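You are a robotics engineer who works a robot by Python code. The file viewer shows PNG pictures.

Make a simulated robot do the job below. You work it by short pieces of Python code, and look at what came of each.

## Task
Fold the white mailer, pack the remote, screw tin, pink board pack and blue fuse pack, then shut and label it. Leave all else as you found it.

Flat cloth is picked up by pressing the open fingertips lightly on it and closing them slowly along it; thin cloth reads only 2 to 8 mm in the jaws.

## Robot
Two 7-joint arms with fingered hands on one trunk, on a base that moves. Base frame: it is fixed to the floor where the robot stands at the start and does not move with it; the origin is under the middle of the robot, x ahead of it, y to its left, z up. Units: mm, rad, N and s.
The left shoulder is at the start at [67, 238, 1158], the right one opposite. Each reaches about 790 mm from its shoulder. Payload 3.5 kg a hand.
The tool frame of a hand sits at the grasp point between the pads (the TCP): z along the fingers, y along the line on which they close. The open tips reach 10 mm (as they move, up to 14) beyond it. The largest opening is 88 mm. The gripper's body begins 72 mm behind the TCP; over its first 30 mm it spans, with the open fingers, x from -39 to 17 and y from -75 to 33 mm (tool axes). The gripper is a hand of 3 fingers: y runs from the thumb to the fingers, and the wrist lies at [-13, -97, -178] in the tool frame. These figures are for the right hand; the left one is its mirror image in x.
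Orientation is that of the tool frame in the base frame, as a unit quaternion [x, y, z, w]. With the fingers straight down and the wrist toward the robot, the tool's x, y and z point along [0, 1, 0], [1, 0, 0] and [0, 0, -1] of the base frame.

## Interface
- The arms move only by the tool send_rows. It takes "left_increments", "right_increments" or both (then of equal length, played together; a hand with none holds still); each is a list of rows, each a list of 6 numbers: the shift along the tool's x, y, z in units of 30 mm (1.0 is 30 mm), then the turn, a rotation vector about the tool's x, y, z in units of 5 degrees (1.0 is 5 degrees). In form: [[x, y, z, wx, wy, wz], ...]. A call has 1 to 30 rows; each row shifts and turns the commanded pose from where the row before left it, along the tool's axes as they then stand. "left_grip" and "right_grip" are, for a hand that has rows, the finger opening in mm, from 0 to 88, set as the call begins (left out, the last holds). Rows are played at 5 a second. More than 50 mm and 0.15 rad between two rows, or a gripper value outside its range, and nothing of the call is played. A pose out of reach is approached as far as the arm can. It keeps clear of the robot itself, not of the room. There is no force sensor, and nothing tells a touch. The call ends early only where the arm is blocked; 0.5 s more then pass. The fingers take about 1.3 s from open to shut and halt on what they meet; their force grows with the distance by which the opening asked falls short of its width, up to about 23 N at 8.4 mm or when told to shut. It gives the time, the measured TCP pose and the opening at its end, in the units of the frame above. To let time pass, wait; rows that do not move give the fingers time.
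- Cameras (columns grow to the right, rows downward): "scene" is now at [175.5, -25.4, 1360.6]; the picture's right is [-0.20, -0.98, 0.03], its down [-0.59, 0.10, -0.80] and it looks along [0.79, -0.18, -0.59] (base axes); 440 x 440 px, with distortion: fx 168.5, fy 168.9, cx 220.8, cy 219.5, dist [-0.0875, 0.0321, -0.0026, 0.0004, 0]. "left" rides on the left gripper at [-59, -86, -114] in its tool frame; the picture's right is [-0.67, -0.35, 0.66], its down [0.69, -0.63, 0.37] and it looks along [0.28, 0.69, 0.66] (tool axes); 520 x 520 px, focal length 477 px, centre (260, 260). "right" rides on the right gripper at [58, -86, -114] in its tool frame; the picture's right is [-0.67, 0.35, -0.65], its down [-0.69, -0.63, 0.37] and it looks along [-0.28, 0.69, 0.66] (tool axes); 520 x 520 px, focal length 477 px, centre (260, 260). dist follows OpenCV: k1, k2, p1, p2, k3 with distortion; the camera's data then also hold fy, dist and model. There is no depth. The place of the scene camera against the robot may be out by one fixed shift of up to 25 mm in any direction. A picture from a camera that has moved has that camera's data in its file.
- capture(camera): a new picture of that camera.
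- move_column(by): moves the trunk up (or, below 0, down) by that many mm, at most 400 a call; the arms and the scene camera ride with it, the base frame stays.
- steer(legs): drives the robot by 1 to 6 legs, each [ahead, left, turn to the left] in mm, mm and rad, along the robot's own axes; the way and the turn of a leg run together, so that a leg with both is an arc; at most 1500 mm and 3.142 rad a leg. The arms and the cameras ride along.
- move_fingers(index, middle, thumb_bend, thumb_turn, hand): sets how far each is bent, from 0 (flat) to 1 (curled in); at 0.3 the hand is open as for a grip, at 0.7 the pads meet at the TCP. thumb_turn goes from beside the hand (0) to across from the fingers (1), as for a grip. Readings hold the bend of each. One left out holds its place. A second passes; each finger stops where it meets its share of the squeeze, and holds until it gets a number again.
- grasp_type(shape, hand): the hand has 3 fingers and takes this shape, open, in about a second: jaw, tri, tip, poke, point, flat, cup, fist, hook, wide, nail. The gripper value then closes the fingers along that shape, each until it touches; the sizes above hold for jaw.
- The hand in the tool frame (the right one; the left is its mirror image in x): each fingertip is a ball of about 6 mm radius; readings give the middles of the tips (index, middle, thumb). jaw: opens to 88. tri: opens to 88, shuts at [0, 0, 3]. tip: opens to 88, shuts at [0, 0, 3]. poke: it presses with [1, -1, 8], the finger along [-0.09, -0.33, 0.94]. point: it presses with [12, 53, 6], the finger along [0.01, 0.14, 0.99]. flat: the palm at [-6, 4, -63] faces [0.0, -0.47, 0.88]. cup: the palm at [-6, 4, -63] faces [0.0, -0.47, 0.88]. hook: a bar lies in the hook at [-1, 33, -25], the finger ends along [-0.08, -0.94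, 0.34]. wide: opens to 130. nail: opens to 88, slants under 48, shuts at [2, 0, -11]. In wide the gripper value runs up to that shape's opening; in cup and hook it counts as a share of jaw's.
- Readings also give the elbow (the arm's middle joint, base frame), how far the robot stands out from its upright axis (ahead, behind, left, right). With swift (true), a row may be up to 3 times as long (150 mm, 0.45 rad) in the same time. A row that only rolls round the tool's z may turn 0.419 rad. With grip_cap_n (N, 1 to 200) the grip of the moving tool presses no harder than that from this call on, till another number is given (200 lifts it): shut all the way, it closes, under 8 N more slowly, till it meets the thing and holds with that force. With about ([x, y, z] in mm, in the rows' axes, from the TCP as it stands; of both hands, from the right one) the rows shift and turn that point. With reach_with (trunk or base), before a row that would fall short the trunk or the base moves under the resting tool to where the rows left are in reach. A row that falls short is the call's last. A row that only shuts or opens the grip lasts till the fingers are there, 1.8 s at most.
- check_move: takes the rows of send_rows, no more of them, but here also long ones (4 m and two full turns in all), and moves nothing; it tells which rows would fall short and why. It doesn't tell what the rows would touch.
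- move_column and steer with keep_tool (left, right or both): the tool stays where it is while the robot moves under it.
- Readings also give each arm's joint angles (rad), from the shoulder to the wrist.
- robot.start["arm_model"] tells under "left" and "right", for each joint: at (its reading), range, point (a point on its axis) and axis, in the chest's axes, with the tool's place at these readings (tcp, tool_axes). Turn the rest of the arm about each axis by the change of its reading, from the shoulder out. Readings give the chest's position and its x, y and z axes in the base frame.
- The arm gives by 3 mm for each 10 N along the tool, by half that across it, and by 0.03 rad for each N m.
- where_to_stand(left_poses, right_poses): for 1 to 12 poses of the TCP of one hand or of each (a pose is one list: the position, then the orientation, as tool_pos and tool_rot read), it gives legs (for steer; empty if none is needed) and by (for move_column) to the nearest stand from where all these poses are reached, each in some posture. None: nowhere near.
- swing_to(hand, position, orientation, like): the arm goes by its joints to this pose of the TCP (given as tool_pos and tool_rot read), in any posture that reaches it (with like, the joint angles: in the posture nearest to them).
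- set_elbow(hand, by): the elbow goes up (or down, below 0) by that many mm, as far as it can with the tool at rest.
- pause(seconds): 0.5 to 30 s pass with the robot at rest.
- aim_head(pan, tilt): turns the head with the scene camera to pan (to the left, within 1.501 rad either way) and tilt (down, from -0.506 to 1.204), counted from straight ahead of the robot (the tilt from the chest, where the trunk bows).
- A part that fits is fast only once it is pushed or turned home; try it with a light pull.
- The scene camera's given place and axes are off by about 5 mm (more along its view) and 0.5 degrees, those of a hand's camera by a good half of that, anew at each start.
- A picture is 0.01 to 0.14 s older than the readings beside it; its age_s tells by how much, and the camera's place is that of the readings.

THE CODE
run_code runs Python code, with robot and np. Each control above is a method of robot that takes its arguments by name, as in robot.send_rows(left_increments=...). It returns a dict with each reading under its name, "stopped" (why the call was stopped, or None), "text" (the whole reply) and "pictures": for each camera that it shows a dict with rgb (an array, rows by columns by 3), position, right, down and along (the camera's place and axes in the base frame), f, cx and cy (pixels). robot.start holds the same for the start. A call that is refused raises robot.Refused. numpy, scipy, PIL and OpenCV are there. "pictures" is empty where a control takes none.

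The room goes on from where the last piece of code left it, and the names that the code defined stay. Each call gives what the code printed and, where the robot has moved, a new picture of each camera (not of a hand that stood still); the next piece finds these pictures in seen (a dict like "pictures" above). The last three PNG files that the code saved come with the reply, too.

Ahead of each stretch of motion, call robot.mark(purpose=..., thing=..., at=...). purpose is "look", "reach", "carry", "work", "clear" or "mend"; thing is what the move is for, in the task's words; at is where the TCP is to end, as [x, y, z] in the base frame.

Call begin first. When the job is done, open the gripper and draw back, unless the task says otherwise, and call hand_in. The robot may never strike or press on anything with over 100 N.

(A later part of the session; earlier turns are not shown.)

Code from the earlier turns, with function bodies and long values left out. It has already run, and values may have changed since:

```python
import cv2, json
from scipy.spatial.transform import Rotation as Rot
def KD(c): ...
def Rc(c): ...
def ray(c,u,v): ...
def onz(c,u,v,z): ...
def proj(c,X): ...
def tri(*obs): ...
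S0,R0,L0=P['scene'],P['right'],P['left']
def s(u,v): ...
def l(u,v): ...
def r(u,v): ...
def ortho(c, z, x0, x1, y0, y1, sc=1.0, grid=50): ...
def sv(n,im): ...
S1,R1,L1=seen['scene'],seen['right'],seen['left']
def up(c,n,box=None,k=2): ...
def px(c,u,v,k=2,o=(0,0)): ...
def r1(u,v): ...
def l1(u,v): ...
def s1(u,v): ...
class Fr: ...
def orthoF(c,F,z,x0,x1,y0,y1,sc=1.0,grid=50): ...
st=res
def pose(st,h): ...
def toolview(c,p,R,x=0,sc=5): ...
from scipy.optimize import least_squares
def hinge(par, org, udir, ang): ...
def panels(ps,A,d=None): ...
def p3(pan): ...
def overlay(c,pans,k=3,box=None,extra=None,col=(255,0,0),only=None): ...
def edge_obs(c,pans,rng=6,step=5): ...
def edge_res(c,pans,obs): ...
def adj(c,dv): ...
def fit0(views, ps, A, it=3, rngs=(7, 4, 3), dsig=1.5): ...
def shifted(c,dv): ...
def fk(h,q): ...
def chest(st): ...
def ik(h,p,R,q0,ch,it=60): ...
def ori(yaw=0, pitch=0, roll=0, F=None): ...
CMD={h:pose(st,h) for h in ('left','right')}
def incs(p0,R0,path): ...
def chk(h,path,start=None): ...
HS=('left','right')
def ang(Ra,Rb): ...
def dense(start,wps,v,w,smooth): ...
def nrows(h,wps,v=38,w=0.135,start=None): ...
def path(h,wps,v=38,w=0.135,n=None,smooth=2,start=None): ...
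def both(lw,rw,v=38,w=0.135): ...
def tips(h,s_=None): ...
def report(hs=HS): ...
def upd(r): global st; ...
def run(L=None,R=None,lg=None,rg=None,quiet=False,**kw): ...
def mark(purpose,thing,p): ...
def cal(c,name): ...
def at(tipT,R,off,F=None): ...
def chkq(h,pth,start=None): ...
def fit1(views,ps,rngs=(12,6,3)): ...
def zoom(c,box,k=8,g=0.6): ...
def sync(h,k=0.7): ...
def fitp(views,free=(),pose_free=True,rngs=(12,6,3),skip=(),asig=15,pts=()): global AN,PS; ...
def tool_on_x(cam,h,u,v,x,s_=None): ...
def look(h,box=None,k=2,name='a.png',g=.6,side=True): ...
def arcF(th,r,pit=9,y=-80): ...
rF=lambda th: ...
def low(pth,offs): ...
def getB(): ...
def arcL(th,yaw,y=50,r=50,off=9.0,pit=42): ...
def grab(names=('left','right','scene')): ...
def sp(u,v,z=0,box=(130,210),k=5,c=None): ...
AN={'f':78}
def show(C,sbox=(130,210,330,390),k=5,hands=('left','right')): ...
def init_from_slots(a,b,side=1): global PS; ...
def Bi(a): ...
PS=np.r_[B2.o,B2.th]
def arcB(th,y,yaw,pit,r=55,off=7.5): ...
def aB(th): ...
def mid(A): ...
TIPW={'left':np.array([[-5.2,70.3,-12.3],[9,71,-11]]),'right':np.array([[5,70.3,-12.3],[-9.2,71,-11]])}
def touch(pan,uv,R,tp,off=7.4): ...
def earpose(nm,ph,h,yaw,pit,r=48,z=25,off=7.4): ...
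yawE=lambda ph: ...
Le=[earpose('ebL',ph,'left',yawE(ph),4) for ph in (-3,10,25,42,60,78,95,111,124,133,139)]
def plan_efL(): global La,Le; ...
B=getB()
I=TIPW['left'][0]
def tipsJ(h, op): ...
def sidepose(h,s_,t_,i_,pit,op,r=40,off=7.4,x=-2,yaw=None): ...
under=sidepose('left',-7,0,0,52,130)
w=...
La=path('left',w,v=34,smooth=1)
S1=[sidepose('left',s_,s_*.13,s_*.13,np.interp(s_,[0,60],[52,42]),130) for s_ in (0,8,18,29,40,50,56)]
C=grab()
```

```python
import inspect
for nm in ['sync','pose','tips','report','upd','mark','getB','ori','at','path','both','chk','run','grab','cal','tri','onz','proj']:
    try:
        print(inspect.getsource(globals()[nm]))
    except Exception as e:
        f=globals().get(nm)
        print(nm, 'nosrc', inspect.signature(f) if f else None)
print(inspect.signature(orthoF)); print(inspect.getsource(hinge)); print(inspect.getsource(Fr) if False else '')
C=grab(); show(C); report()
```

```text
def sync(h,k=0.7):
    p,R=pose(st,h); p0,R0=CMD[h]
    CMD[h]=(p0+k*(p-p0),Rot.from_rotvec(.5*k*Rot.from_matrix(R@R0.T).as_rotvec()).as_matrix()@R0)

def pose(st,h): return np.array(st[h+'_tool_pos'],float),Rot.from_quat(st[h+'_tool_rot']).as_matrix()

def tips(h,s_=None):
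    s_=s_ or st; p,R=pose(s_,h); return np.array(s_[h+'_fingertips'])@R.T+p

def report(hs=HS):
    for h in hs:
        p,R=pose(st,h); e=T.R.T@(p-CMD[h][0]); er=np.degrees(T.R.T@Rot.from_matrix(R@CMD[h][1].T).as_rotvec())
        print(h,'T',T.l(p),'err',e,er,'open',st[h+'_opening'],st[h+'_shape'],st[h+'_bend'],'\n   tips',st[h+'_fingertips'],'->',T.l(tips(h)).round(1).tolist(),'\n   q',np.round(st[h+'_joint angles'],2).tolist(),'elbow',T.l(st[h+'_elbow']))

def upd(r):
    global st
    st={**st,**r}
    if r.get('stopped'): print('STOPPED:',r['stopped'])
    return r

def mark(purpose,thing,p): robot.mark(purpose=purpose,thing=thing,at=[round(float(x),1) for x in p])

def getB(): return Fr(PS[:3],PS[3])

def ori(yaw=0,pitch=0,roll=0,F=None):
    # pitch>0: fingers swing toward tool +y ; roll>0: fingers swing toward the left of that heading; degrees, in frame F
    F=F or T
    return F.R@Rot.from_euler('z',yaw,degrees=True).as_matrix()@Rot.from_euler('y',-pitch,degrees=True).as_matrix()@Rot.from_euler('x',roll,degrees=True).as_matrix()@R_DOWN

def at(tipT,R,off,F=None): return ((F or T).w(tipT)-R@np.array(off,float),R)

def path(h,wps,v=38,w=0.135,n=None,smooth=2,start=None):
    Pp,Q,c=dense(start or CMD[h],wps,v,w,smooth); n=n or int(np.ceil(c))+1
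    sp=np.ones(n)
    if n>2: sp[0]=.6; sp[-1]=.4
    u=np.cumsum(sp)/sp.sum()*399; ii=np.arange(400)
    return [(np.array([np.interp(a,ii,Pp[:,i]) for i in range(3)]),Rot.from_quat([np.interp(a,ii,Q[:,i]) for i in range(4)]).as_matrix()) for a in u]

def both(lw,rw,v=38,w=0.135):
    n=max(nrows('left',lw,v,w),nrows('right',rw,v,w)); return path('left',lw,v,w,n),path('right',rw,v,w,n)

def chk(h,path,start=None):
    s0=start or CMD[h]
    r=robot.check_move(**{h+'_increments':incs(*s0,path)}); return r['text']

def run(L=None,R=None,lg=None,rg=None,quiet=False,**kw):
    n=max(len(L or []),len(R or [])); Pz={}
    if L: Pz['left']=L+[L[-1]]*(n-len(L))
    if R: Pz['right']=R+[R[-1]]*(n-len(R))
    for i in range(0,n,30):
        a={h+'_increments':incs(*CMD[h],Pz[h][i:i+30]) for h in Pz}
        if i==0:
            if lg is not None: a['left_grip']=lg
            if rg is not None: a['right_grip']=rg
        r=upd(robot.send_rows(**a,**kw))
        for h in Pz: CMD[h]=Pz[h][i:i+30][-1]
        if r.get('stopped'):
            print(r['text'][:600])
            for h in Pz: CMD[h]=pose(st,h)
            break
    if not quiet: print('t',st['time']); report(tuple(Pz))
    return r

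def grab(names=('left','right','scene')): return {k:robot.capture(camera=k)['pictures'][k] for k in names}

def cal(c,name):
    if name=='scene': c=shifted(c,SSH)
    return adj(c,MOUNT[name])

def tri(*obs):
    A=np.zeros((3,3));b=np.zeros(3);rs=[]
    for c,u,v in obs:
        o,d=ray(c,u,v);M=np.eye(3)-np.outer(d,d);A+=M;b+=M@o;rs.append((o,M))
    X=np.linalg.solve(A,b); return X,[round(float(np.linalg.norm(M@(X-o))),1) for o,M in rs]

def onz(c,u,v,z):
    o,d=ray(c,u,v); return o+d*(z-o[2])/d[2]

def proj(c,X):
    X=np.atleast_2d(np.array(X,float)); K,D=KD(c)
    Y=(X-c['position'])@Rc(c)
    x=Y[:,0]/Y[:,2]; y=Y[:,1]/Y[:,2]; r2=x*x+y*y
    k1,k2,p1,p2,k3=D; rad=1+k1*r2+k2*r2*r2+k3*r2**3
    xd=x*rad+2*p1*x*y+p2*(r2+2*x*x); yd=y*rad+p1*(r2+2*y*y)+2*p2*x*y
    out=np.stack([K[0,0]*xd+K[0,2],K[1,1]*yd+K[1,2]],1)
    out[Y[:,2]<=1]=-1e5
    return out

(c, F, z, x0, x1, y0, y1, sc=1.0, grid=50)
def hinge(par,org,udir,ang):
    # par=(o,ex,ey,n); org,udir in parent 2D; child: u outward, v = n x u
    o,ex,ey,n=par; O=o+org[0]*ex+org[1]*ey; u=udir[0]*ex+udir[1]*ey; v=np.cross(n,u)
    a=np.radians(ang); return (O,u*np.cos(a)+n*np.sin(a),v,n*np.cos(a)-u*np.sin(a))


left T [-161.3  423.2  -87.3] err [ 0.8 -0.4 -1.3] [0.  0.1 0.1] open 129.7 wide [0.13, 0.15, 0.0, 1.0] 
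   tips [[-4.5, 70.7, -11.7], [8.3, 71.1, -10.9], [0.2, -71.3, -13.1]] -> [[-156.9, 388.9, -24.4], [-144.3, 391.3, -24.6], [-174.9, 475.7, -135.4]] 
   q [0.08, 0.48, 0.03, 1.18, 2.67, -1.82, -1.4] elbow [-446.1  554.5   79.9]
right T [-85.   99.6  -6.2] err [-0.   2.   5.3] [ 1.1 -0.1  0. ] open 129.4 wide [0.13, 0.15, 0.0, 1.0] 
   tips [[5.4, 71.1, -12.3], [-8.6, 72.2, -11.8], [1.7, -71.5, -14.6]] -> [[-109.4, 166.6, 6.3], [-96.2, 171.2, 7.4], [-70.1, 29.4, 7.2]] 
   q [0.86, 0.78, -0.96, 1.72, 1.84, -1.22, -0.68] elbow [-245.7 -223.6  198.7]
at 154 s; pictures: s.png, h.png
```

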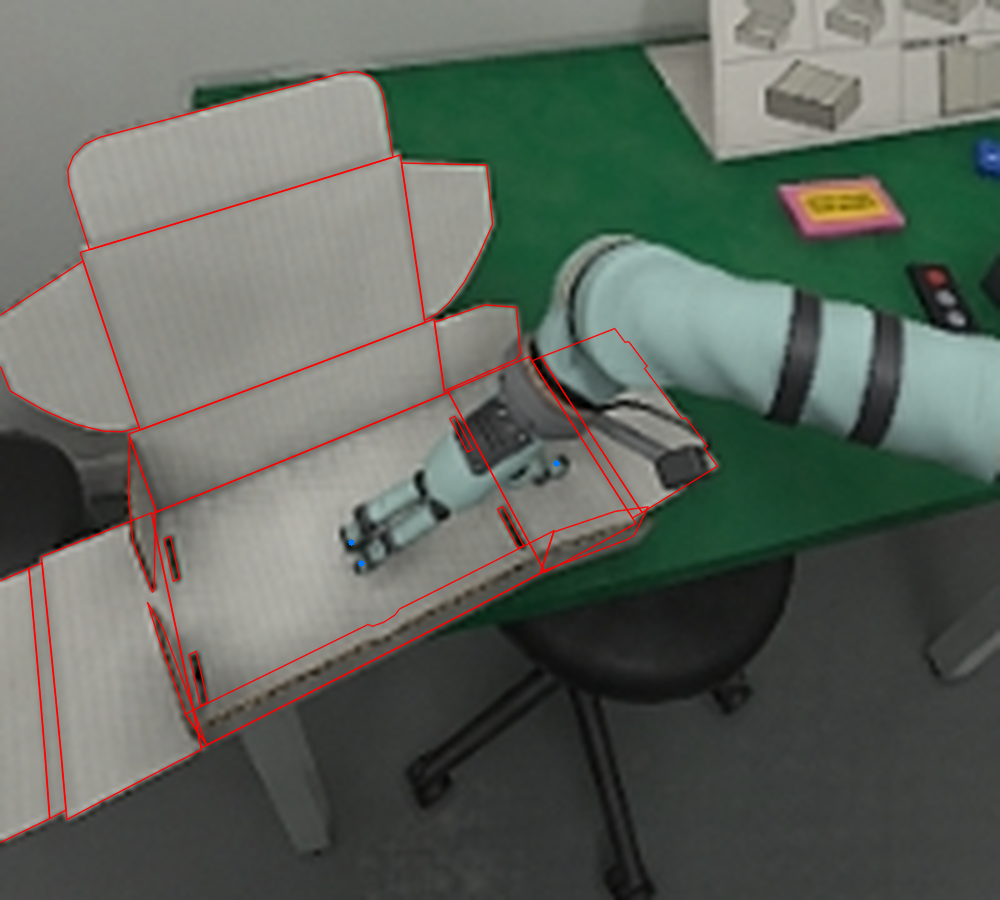

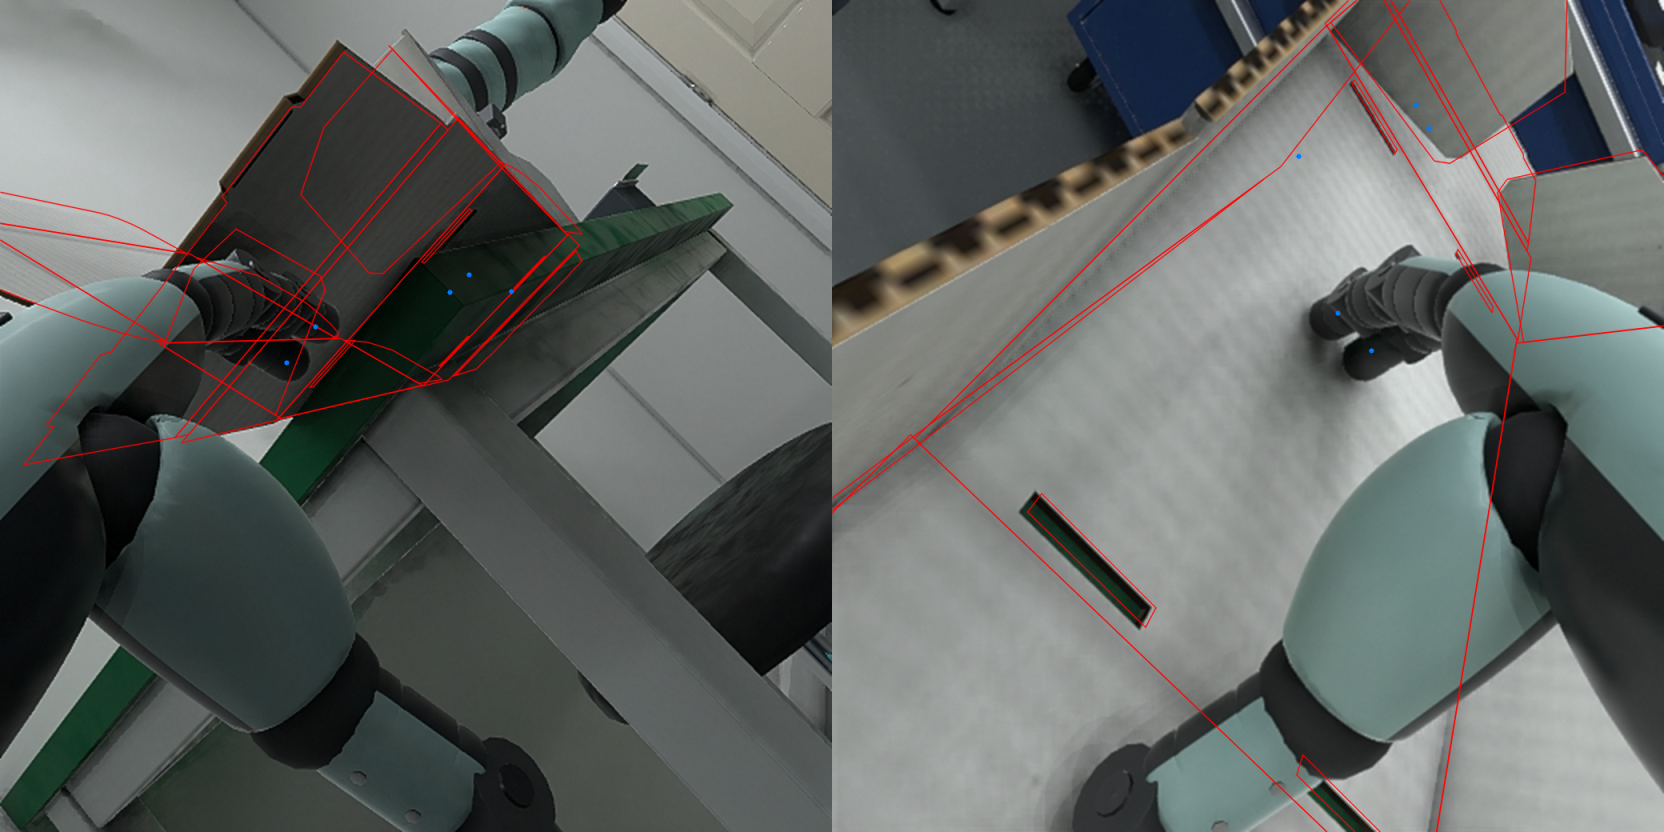

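```python
B=getB()
def tp(P,h,op):
    f,t=tipsJ(h,op); return B.l(f@P[1].T+P[0]).mean(0).round(1), B.l(P[1]@t+P[0]).round(1)
def ang(R):
    z=B.R.T@R[:,2]; return np.degrees(np.arctan2(np.hypot(z[0],z[1]),-z[2])).round(1)
print(tp(CMD['left'],'left',130))
for P in S1: print(B.l(P[0]),tp(P,'left',130),ang(P[1]))
sv('a.png',np.hstack([cv2.resize(R0['rgb'] if 'rgb' in R0 else R0['right']['rgb'],None,fx=1.8,fy=1.8),cv2.resize(R1['rgb'] if 'rgb' in R1 else R1['right']['rgb'],None,fx=1.8,fy=1.8)]))
```

```text
(array([ -3.1, 221.7, -22.9]), array([  -5.4,  310.1, -134.2]))
[ -5.4 258.1 -71.9] (array([ -3.2, 223.5,  -8.8]), array([  -5.5,  311.9, -120.1])) 52.0
[ -5.5 259.5 -53.1] (array([ -3.3, 223.4,   9.1]), array([  -5.6,  314.4, -100.1])) 50.7
[ -5.7 257.4 -30. ] (array([ -3.5, 219.5,  31.2]), array([ -5.8, 313.6, -75.4])) 49.0
[ -5.8 250.1  -5.9] (array([ -3.6, 210.3,  54.1]), array([ -5.9, 307.8, -49.4])) 47.2
[ -5.9 238.2  15.8] (array([ -3.7, 196.5,  74.5]), array([ -6. , 297.2, -25.8])) 45.3
[ -6.  223.8  32.8] (array([ -3.8, 180.4,  90.2]), array([ -6.1, 284. ,  -7.2])) 43.7
[ -6.  213.8  41.3] (array([ -3.8, 169.4,  98. ]), array([ -6.1, 274.7,   2.5])) 42.7
at 154 s; pictures: a.png
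```

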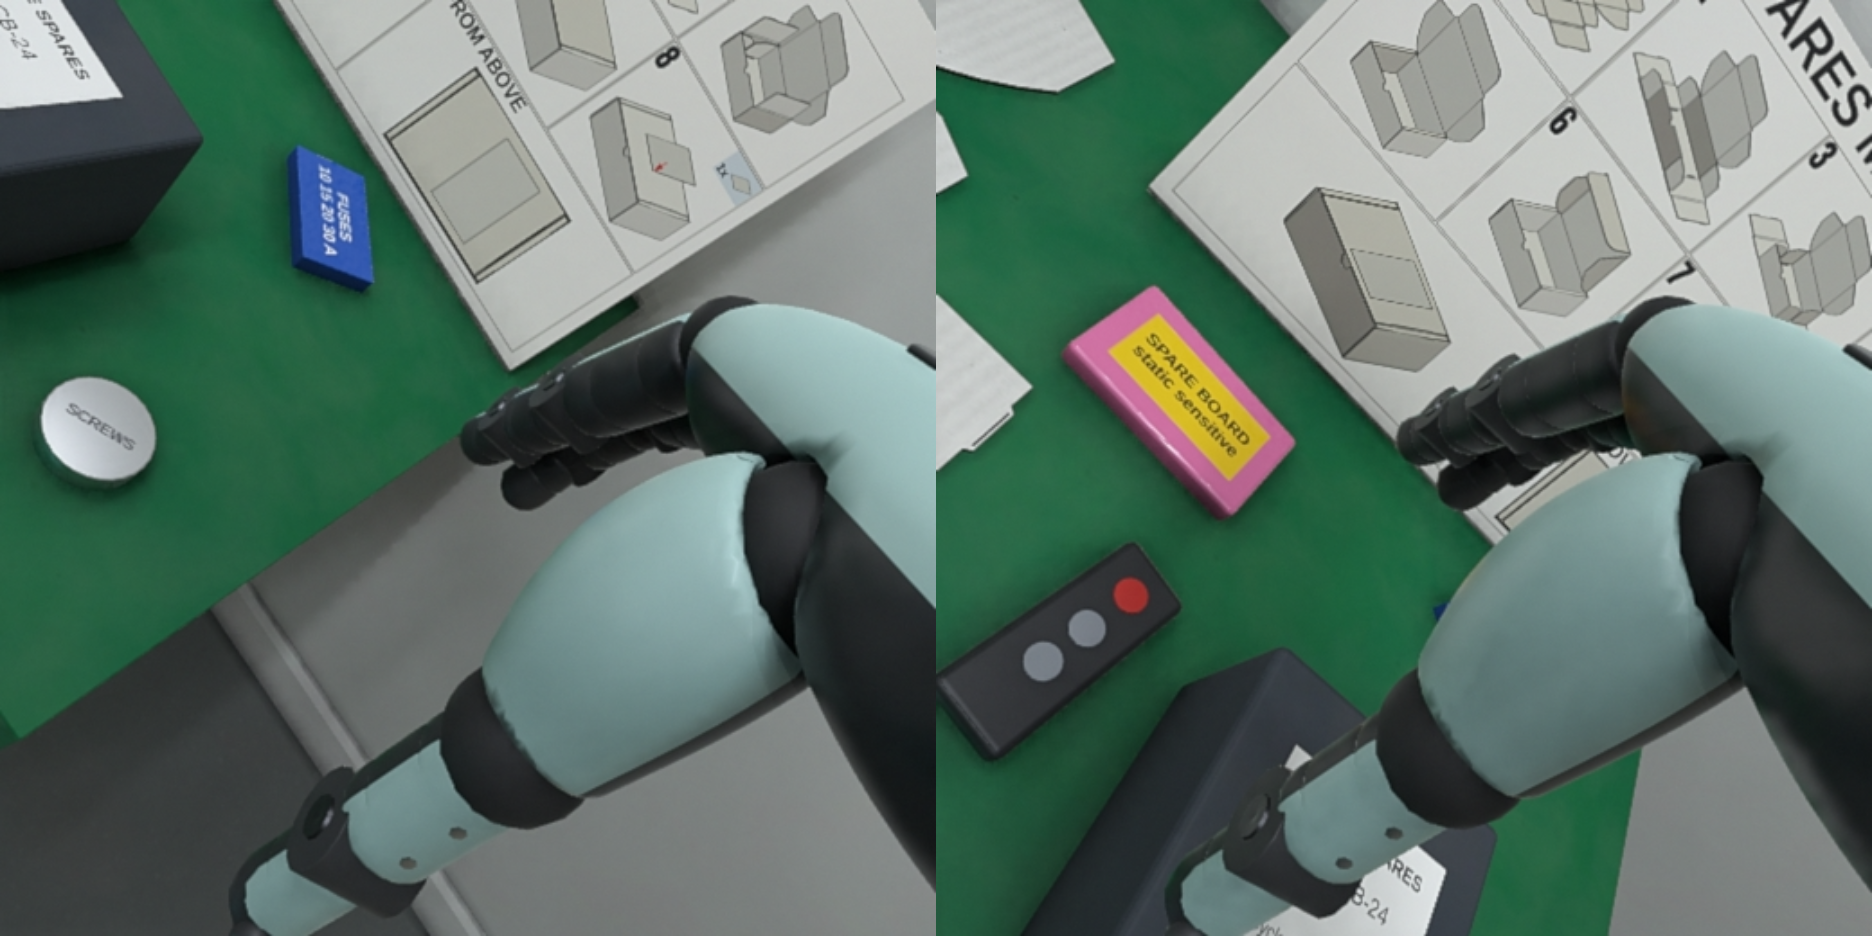

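```python
def ang(A,B_): return float(np.linalg.norm(Rot.from_matrix(A.T@B_).as_rotvec()))
AN['f']=80
mark('work','fold the left side wall of the mailer',S1[-1][0])
run(L=S1)
C=grab(); AN.update(sL=55,tL=0,iL=0); show(C,sbox=(90,210,290,390))
```

```text
t 155.5
left T [-151.8  381.7   40.7] err [ 0.3 -0.5 -0.6] [ 0.  -0.2 -0. ] open 129.9 wide [0.13, 0.15, 0.0, 1.0] 
   tips [[-4.9, 69.3, -11.6], [10.3, 70.9, -11.0], [0.2, -71.3, -13.1]] -> [[-145.9, 338.7, 96.2], [-130.8, 341.0, 96.9], [-167.0, 441.1, 2.0]] 
   q [-0.03, 0.61, 0.03, 1.86, 2.37, -1.43, -0.99] elbow [-476.8  589.8  102.3]
at 155 s; pictures: scene, left, s.png, h.png
```

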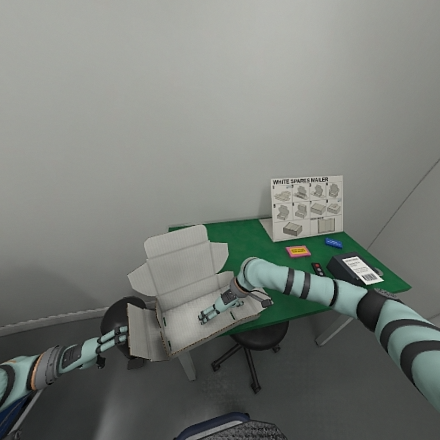

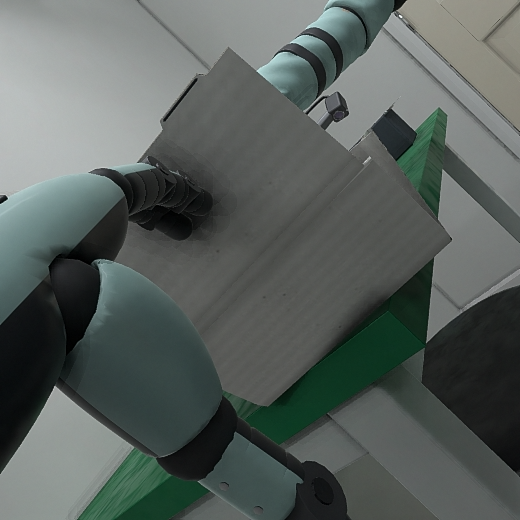

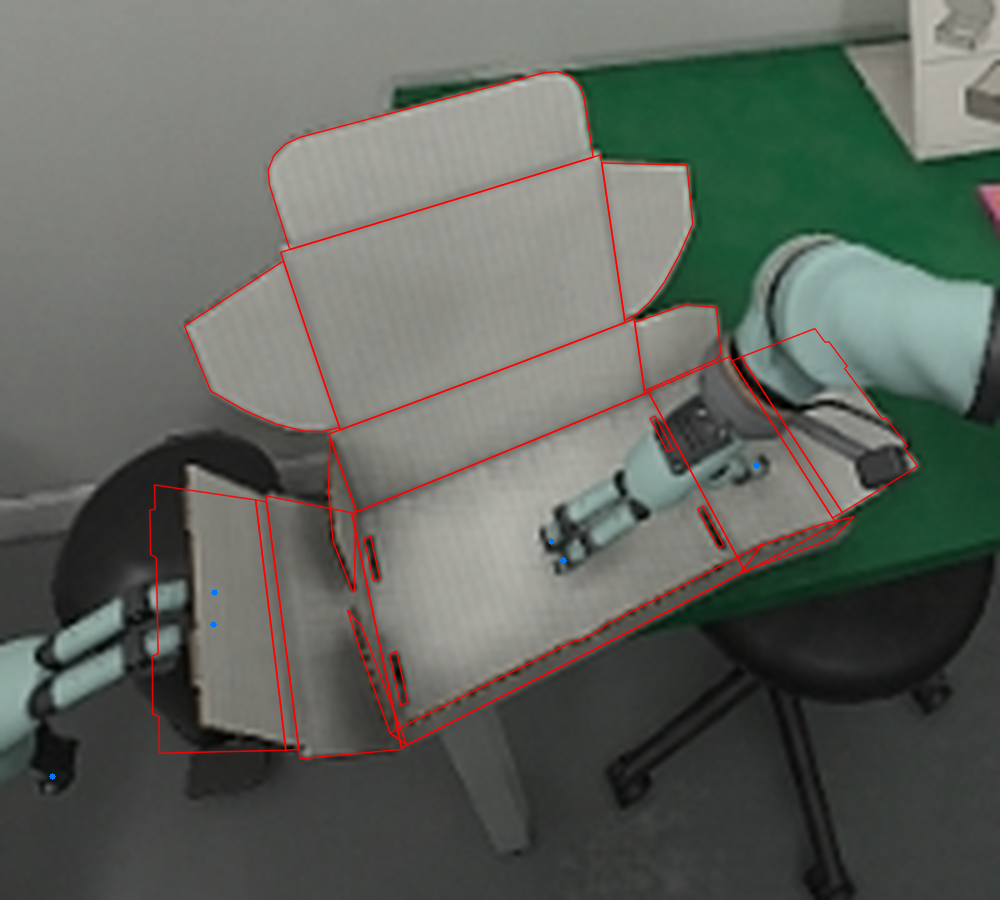

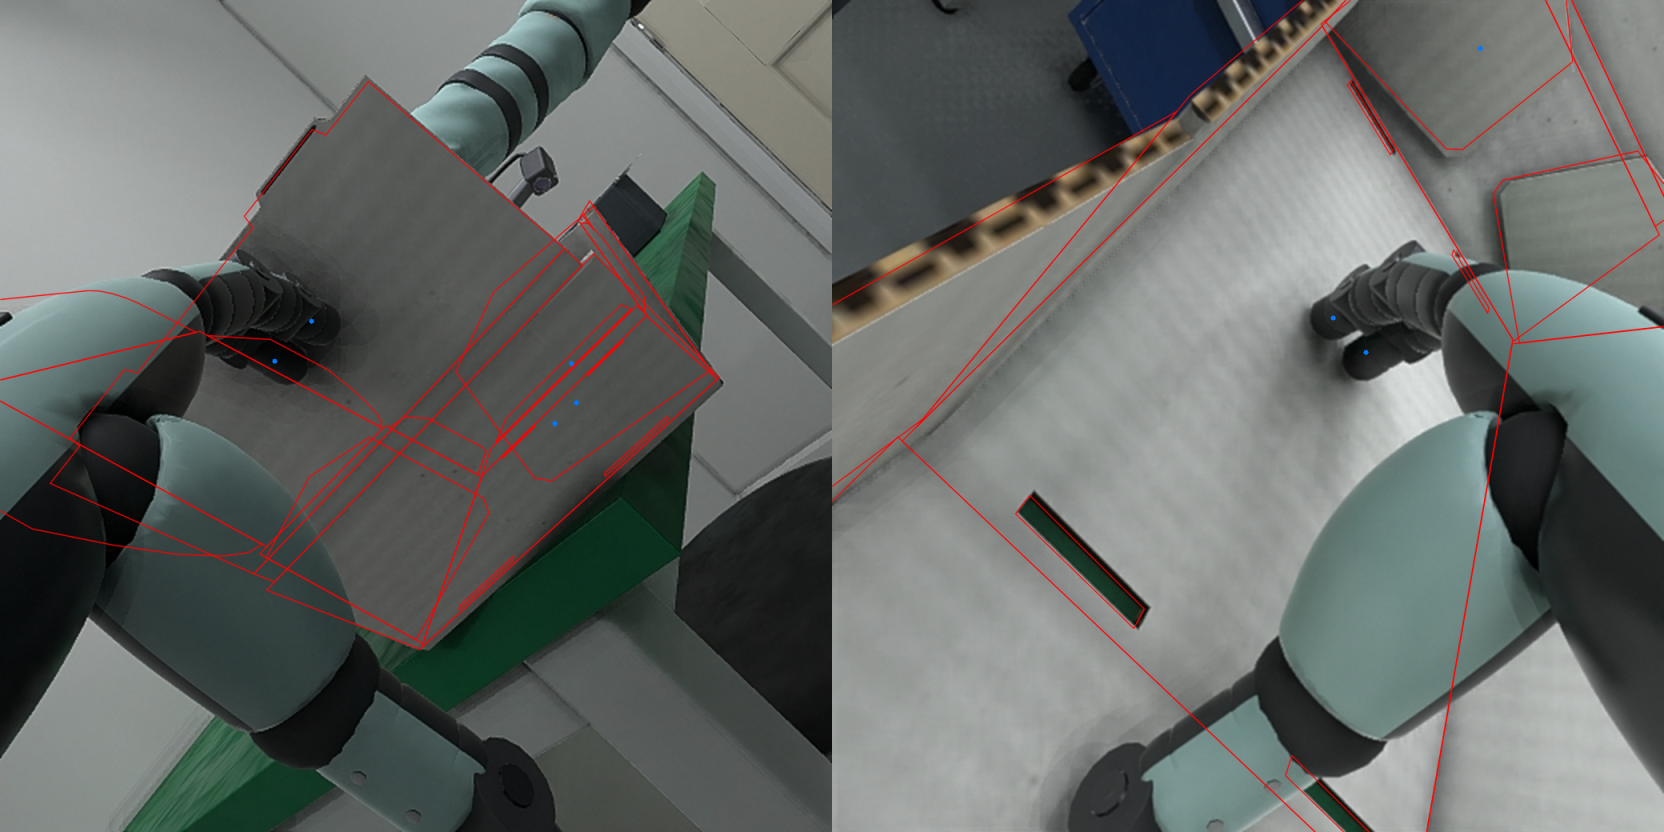

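```python
AN.update(sL=50,tL=10,iL=10)
fitp([(C['scene'],'scene'),(C['left'],'left'),(C['right'],'right')],free=['sL','tL','iL','f','b','efL','ebL'],pose_free=False,rngs=(12,6,3))
show(C,sbox=(90,210,290,390))
```

```text
[(40, 0.17), (11, 0.21)] []
pose [-92.7 176.9   0. ] yaw 14.48 {'sL': (50.0, 15.0), 'tL': (10.0, 15.0), 'iL': (10.0, 15.0), 'f': (79.8, 0.3), 'b': (73.5, 0.4), 'efL': (82.0, 15.0), 'ebL': (82.0, 15.0)}
at 155 s; pictures: s.png, h.png
```

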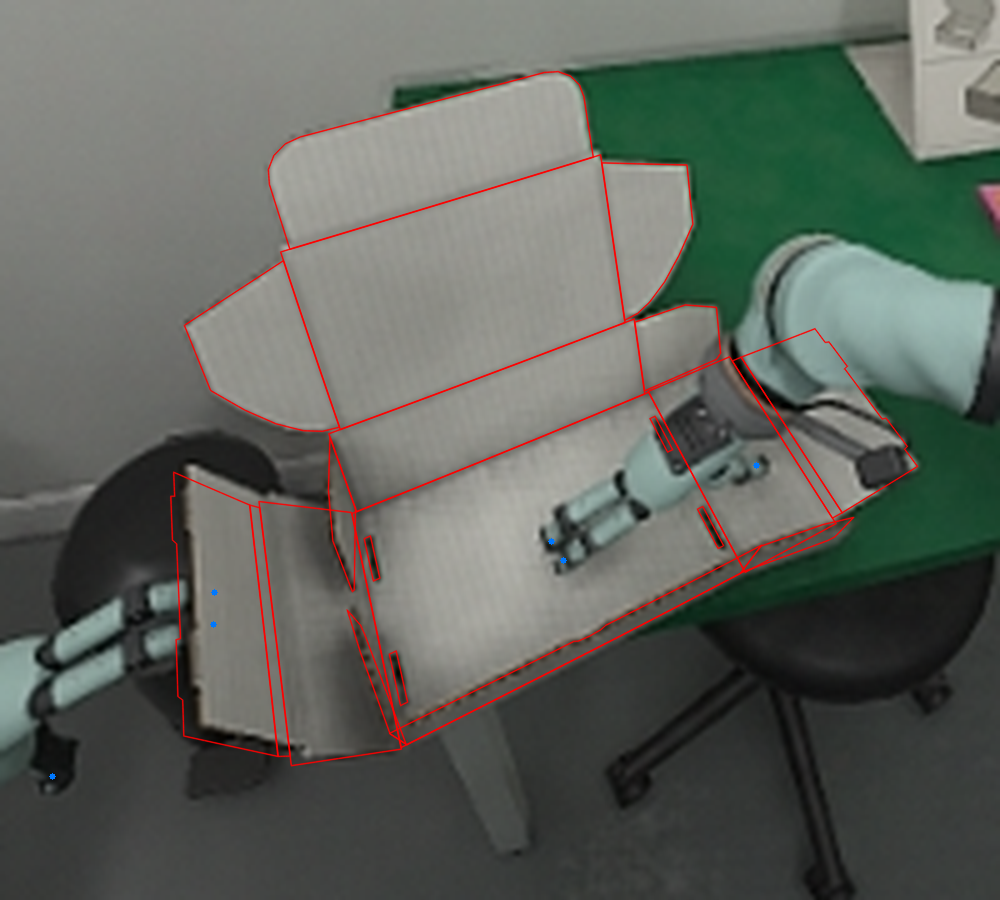

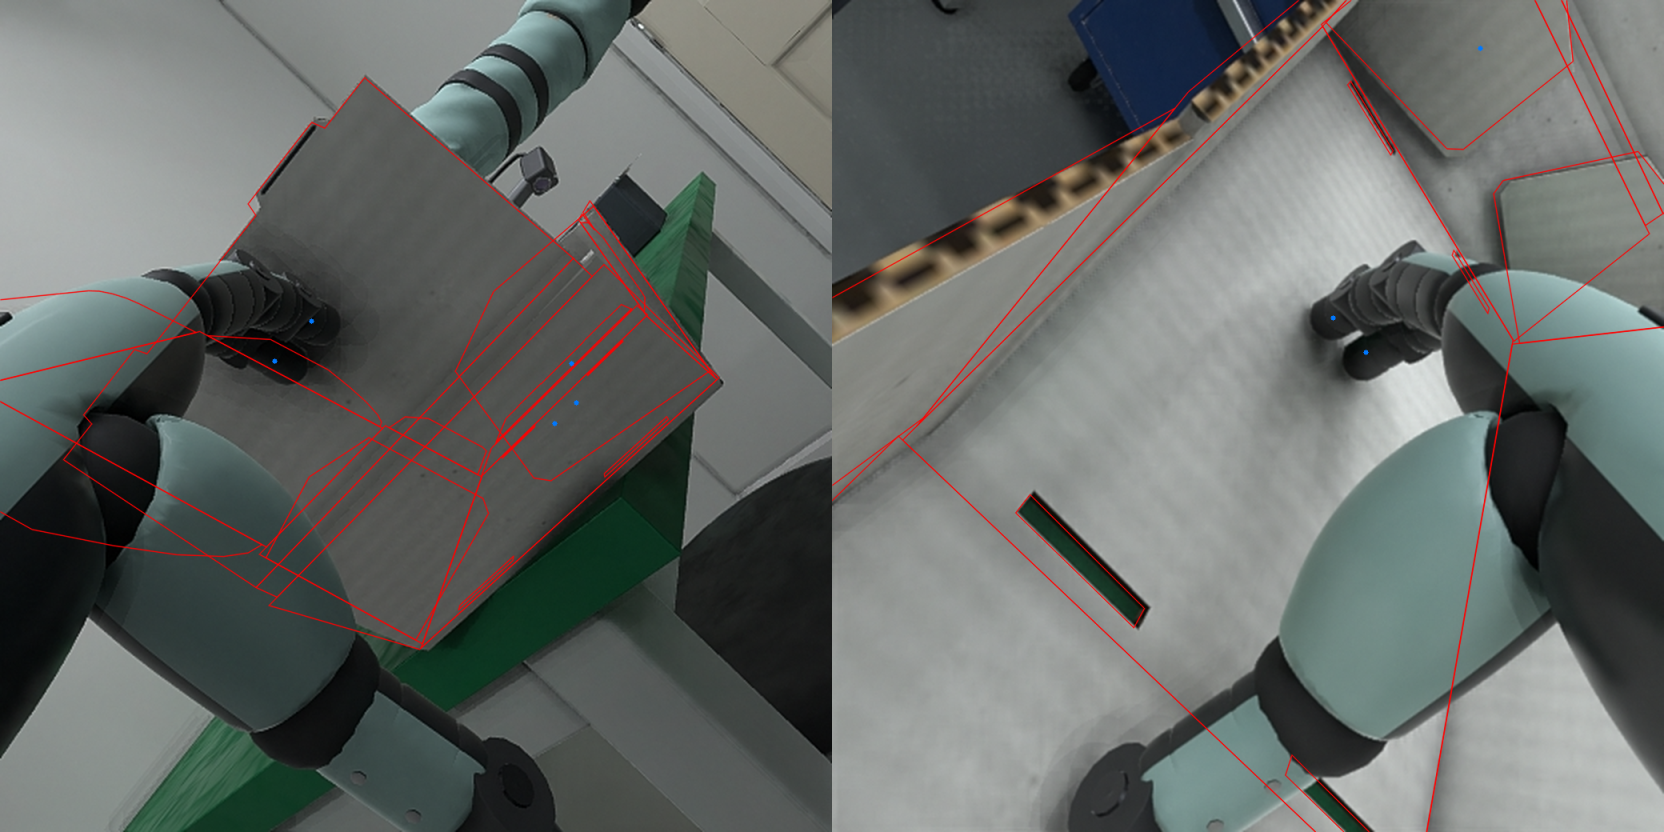

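```python
def S(u,v,box=(90,210),k=5): return np.array([box[0]+(u+.5)/k-.5,box[1]+(v+.5)/k-.5])
cs=cal(C['scene'],'scene'); cl=cal(C['left'],'left')
pn=mid({})
print([ (k,B.l(p3(pn[k])).round(0).tolist()) for k in ('sL','iL')])
def res(x):
    pn=mid(dict(sL=x[0],tL=x[1],iL=x[2])); I=p3(pn['iL']); O=p3(pn['sL'])
    i_near,i_far=(1,10) if B.l(I[1])[0]<0 else (10,1); o_near,o_far=(1,2) if B.l(O[1])[0]<0 else (2,1)
    return np.r_[proj(cs,I[i_far])[0]-S(191,466),proj(cs,I[i_near])[0]-S(205,724),proj(cs,O[o_near])[0]-S(303,757),(proj(cl,I[i_near])[0]-[228,47])*.3,(x[1]-x[2])*.05]
s=least_squares(res,[55,10,10]); print(s.x,res(s.x))
AN.update(sL=s.x[0],tL=s.x[1],iL=s.x[2])
pn=mid({})['iL']; o,ex,ey,n=pn[0]
print([( (q-o)@ex,(q-o)@ey,(q-o)@n) for q in tips('left')[:2]])
```

```text
[('sL', [[70.0, 107.0, -1.0], [70.0, 152.0, 51.0], [-70.0, 152.0, 51.0], [-70.0, 107.0, -1.0]]), ('iL', [[66.0, 156.0, 58.0], [63.0, 178.0, 120.0], [49.0, 178.0, 120.0], [48.0, 179.0, 123.0], [24.0, 179.0, 123.0], [23.0, 178.0, 120.0], [-23.0, 178.0, 120.0], [-24.0, 179.0, 123.0], [-48.0, 179.0, 123.0], [-49.0, 178.0, 120.0], [-63.0, 178.0, 120.0], [-66.0, 156.0, 58.0]])]
[54.9  7.2 11.7] [-0.4 -0.9 -0.3 -0.4 -0.7  0.4 -0.6 -0.3 -0.2]
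[(np.float64(38.299459940045836), np.float64(11.043294404462307), np.float64(-9.196879725741686)), (np.float64(38.52644159413051), np.float64(-4.158643680846257), np.float64(-7.520706172927572))]
at 155 s; pictures: none, as the robot has not moved
```

```python
B=getB()
seq=[(60,10,10,41.5,116),(67,10.5,10.5,39.5,99),(74,11,11,37.5,82),(81,12,12,35,65),(87,13,13,32.5,50),(91,17,16,30,46),(92,25,23,27.5,46),(92,33,31,25,46),(92,38,36,24,46)]
P=[sidepose('left',s,t,i,p,op,r=39) for s,t,i,p,op in seq]
for q,s in zip(P,seq): print(s,B.l(q[0]),tp(q,'left',s[4]))
print(chk('left',P))
```

```text
(60, 10, 10, 41.5, 116) [ -5.2 202.9  56. ] (array([ -3. , 158.8, 102.8]), array([ -5.2, 255.5,  18.7]))
(67, 10.5, 10.5, 39.5, 99) [ -5.1 187.6  72.9] (array([ -3. , 145. , 108.5]), array([ -5.1, 231.5,  38.6]))
(74, 11, 11, 37.5, 82) [ -5.1 169.6  85.9] (array([ -3. , 130.6, 112.3]), array([ -5.1, 205.9,  55.9]))
(81, 12, 12, 35, 65) [ -5.1 148.5  94.8] (array([ -3. , 115. , 114.2]), array([ -5.1, 178.9,  70.9]))
(87, 13, 13, 32.5, 50) [ -5.1 129.6 100.5] (array([ -2.9, 101.4, 114.1]), array([ -5.1, 154.4,  81.7]))
(91, 17, 16, 30, 46) [ -5.  115.3 100.3] (array([ -2.8,  88.2, 111.6]), array([ -5. , 139.2,  83.5]))
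(92, 25, 23, 27.5, 46) [ -4.8 103.9  95.3] (array([ -2.7,  76.4, 105.4]), array([ -4.8, 128.5,  79.6]))
(92, 33, 31, 25, 46) [-4.7 95.8 87.8] (array([-2.5, 67.9, 96.7]), array([ -4.7, 121.1,  73.2]))
(92, 38, 36, 24, 46) [-4.5 92.  81.9] (array([-2.4, 63.9, 90.2]), array([ -4.5, 117.5,  67.6]))
every row is in reach
left fingertips at the last pose, as now bent (base frame): [[740.0, 510.0, 922.0], [755.0, 508.0, 922.0], [751.0, 639.0, 866.0]]
at 155 s; pictures: scene
```

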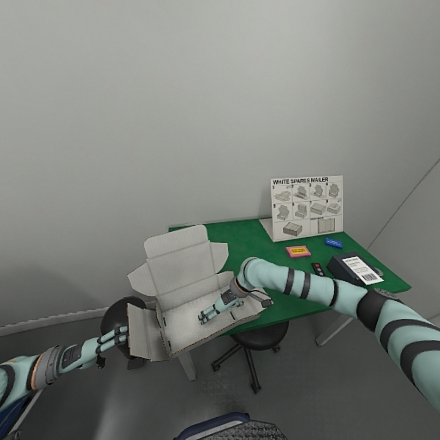

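```python
mark('work','fold the left side wall of the mailer',P[6][0])
run(L=P[:7],lg=46)
C=grab(); AN.update(sL=92,tL=25,iL=23,efL=90,ebL=90); show(C,sbox=(110,230,270,390),k=6)
```

```text
t 157.4
left T [-123.4  276.5   95.6] err [-0.   0.3  0.3] [ 0.1 -0.1 -0. ] open 45.4 wide [0.52, 0.5, 0.49, 0.99] 
   tips [[-5.1, 27.0, 3.3], [8.6, 27.6, 3.3], [0.2, -31.2, 1.9]] -> [[-122.0, 250.6, 105.1], [-108.6, 253.5, 105.4], [-129.8, 302.5, 79.5]] 
   q [0.3, 0.68, -0.27, 2.13, 1.78, -1.23, -0.35] elbow [-381.3  596.8  116.8]
at 157 s; pictures: scene, left, s.png, h.png
```

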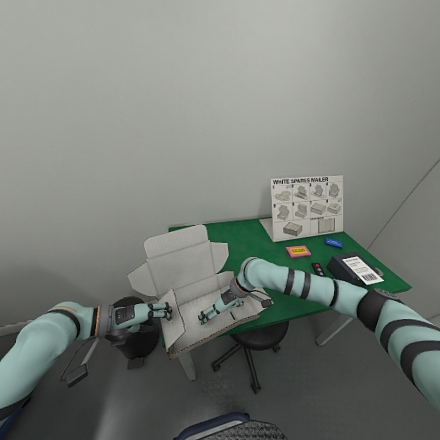

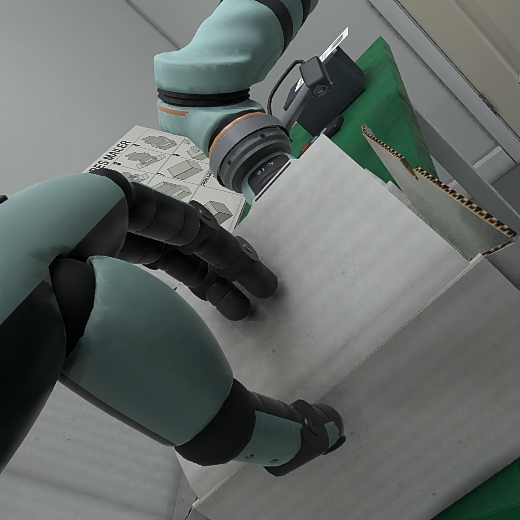

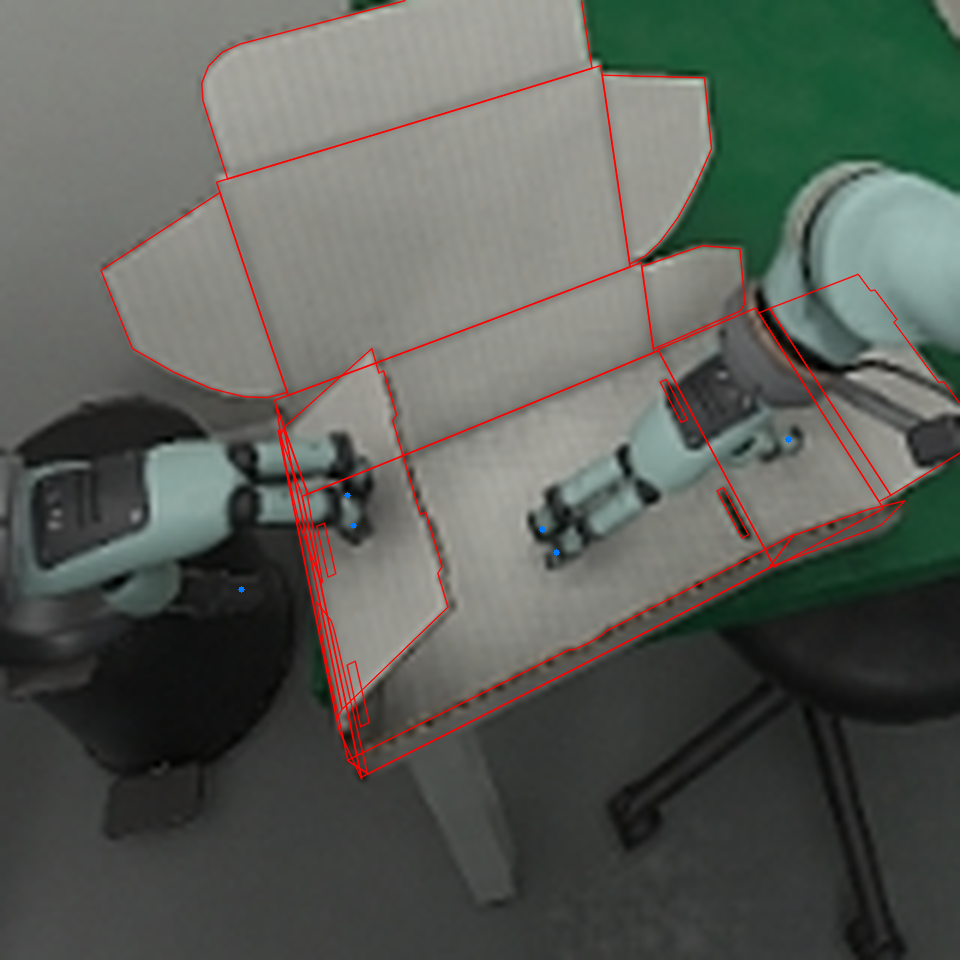

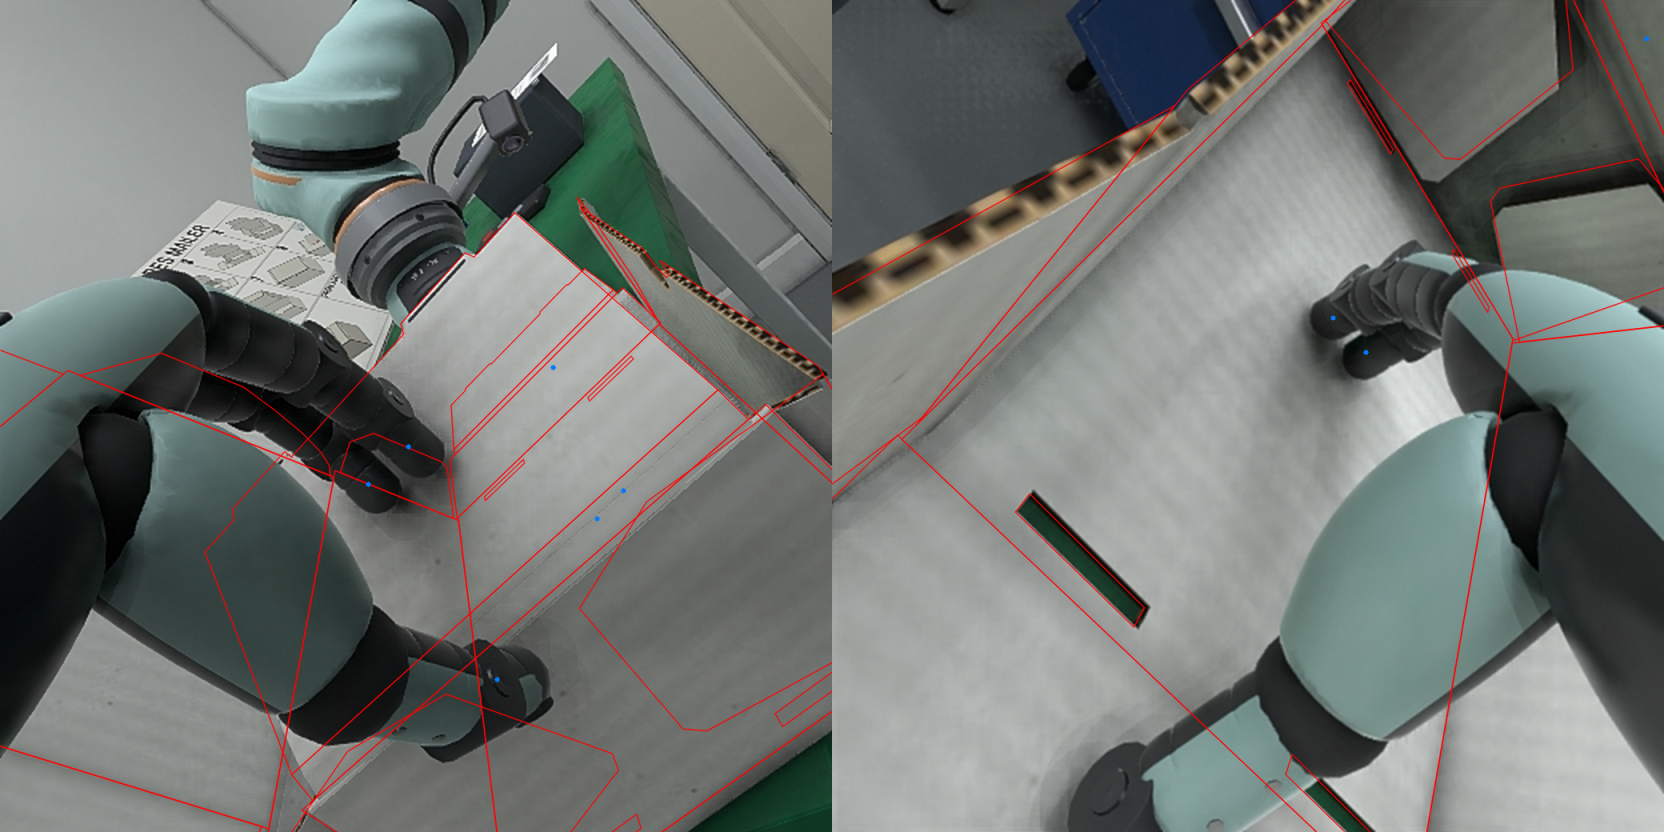

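```python
cr=cal(C['right'],'right'); cl=cal(C['left'],'left'); cs=cal(C['scene'],'scene')
sv('a.png',zoom(C['right'],(290,0,520,200),6,0.7))
sv('b.png',np.hstack([zoom(C['left'],(400,160,520,320),6,0.8),zoom(C['left'],(140,400,260,520),8,0.8)]))
for e in (90,95,100,105):
    pn=panels(PS,{**AN,'efL':e,'ebL':e})
    print(e,[((proj(cr,p3(pn[k])[1:5])-[290,0]+.5)*6).round(0).tolist() for k in ('efL','ebL')])
```

```text
90 [[[556.0, 593.0], [618.0, 597.0], [1039.0, 263.0], [1001.0, -107.0]], [[729.0, 754.0], [765.0, 706.0], [1285.0, 596.0], [1478.0, 828.0]]]
95 [[[545.0, 613.0], [607.0, 620.0], [1035.0, 282.0], [998.0, -99.0]], [[723.0, 781.0], [759.0, 734.0], [1286.0, 625.0], [1481.0, 847.0]]]
100 [[[531.0, 631.0], [592.0, 638.0], [1026.0, 297.0], [992.0, -93.0]], [[718.0, 812.0], [754.0, 767.0], [1288.0, 660.0], [1483.0, 870.0]]]
105 [[[513.0, 644.0], [574.0, 653.0], [1013.0, 308.0], [983.0, -91.0]], [[713.0, 849.0], [749.0, 806.0], [1291.0, 701.0], [1487.0, 896.0]]]
at 157 s; pictures: a.png, b.png
```

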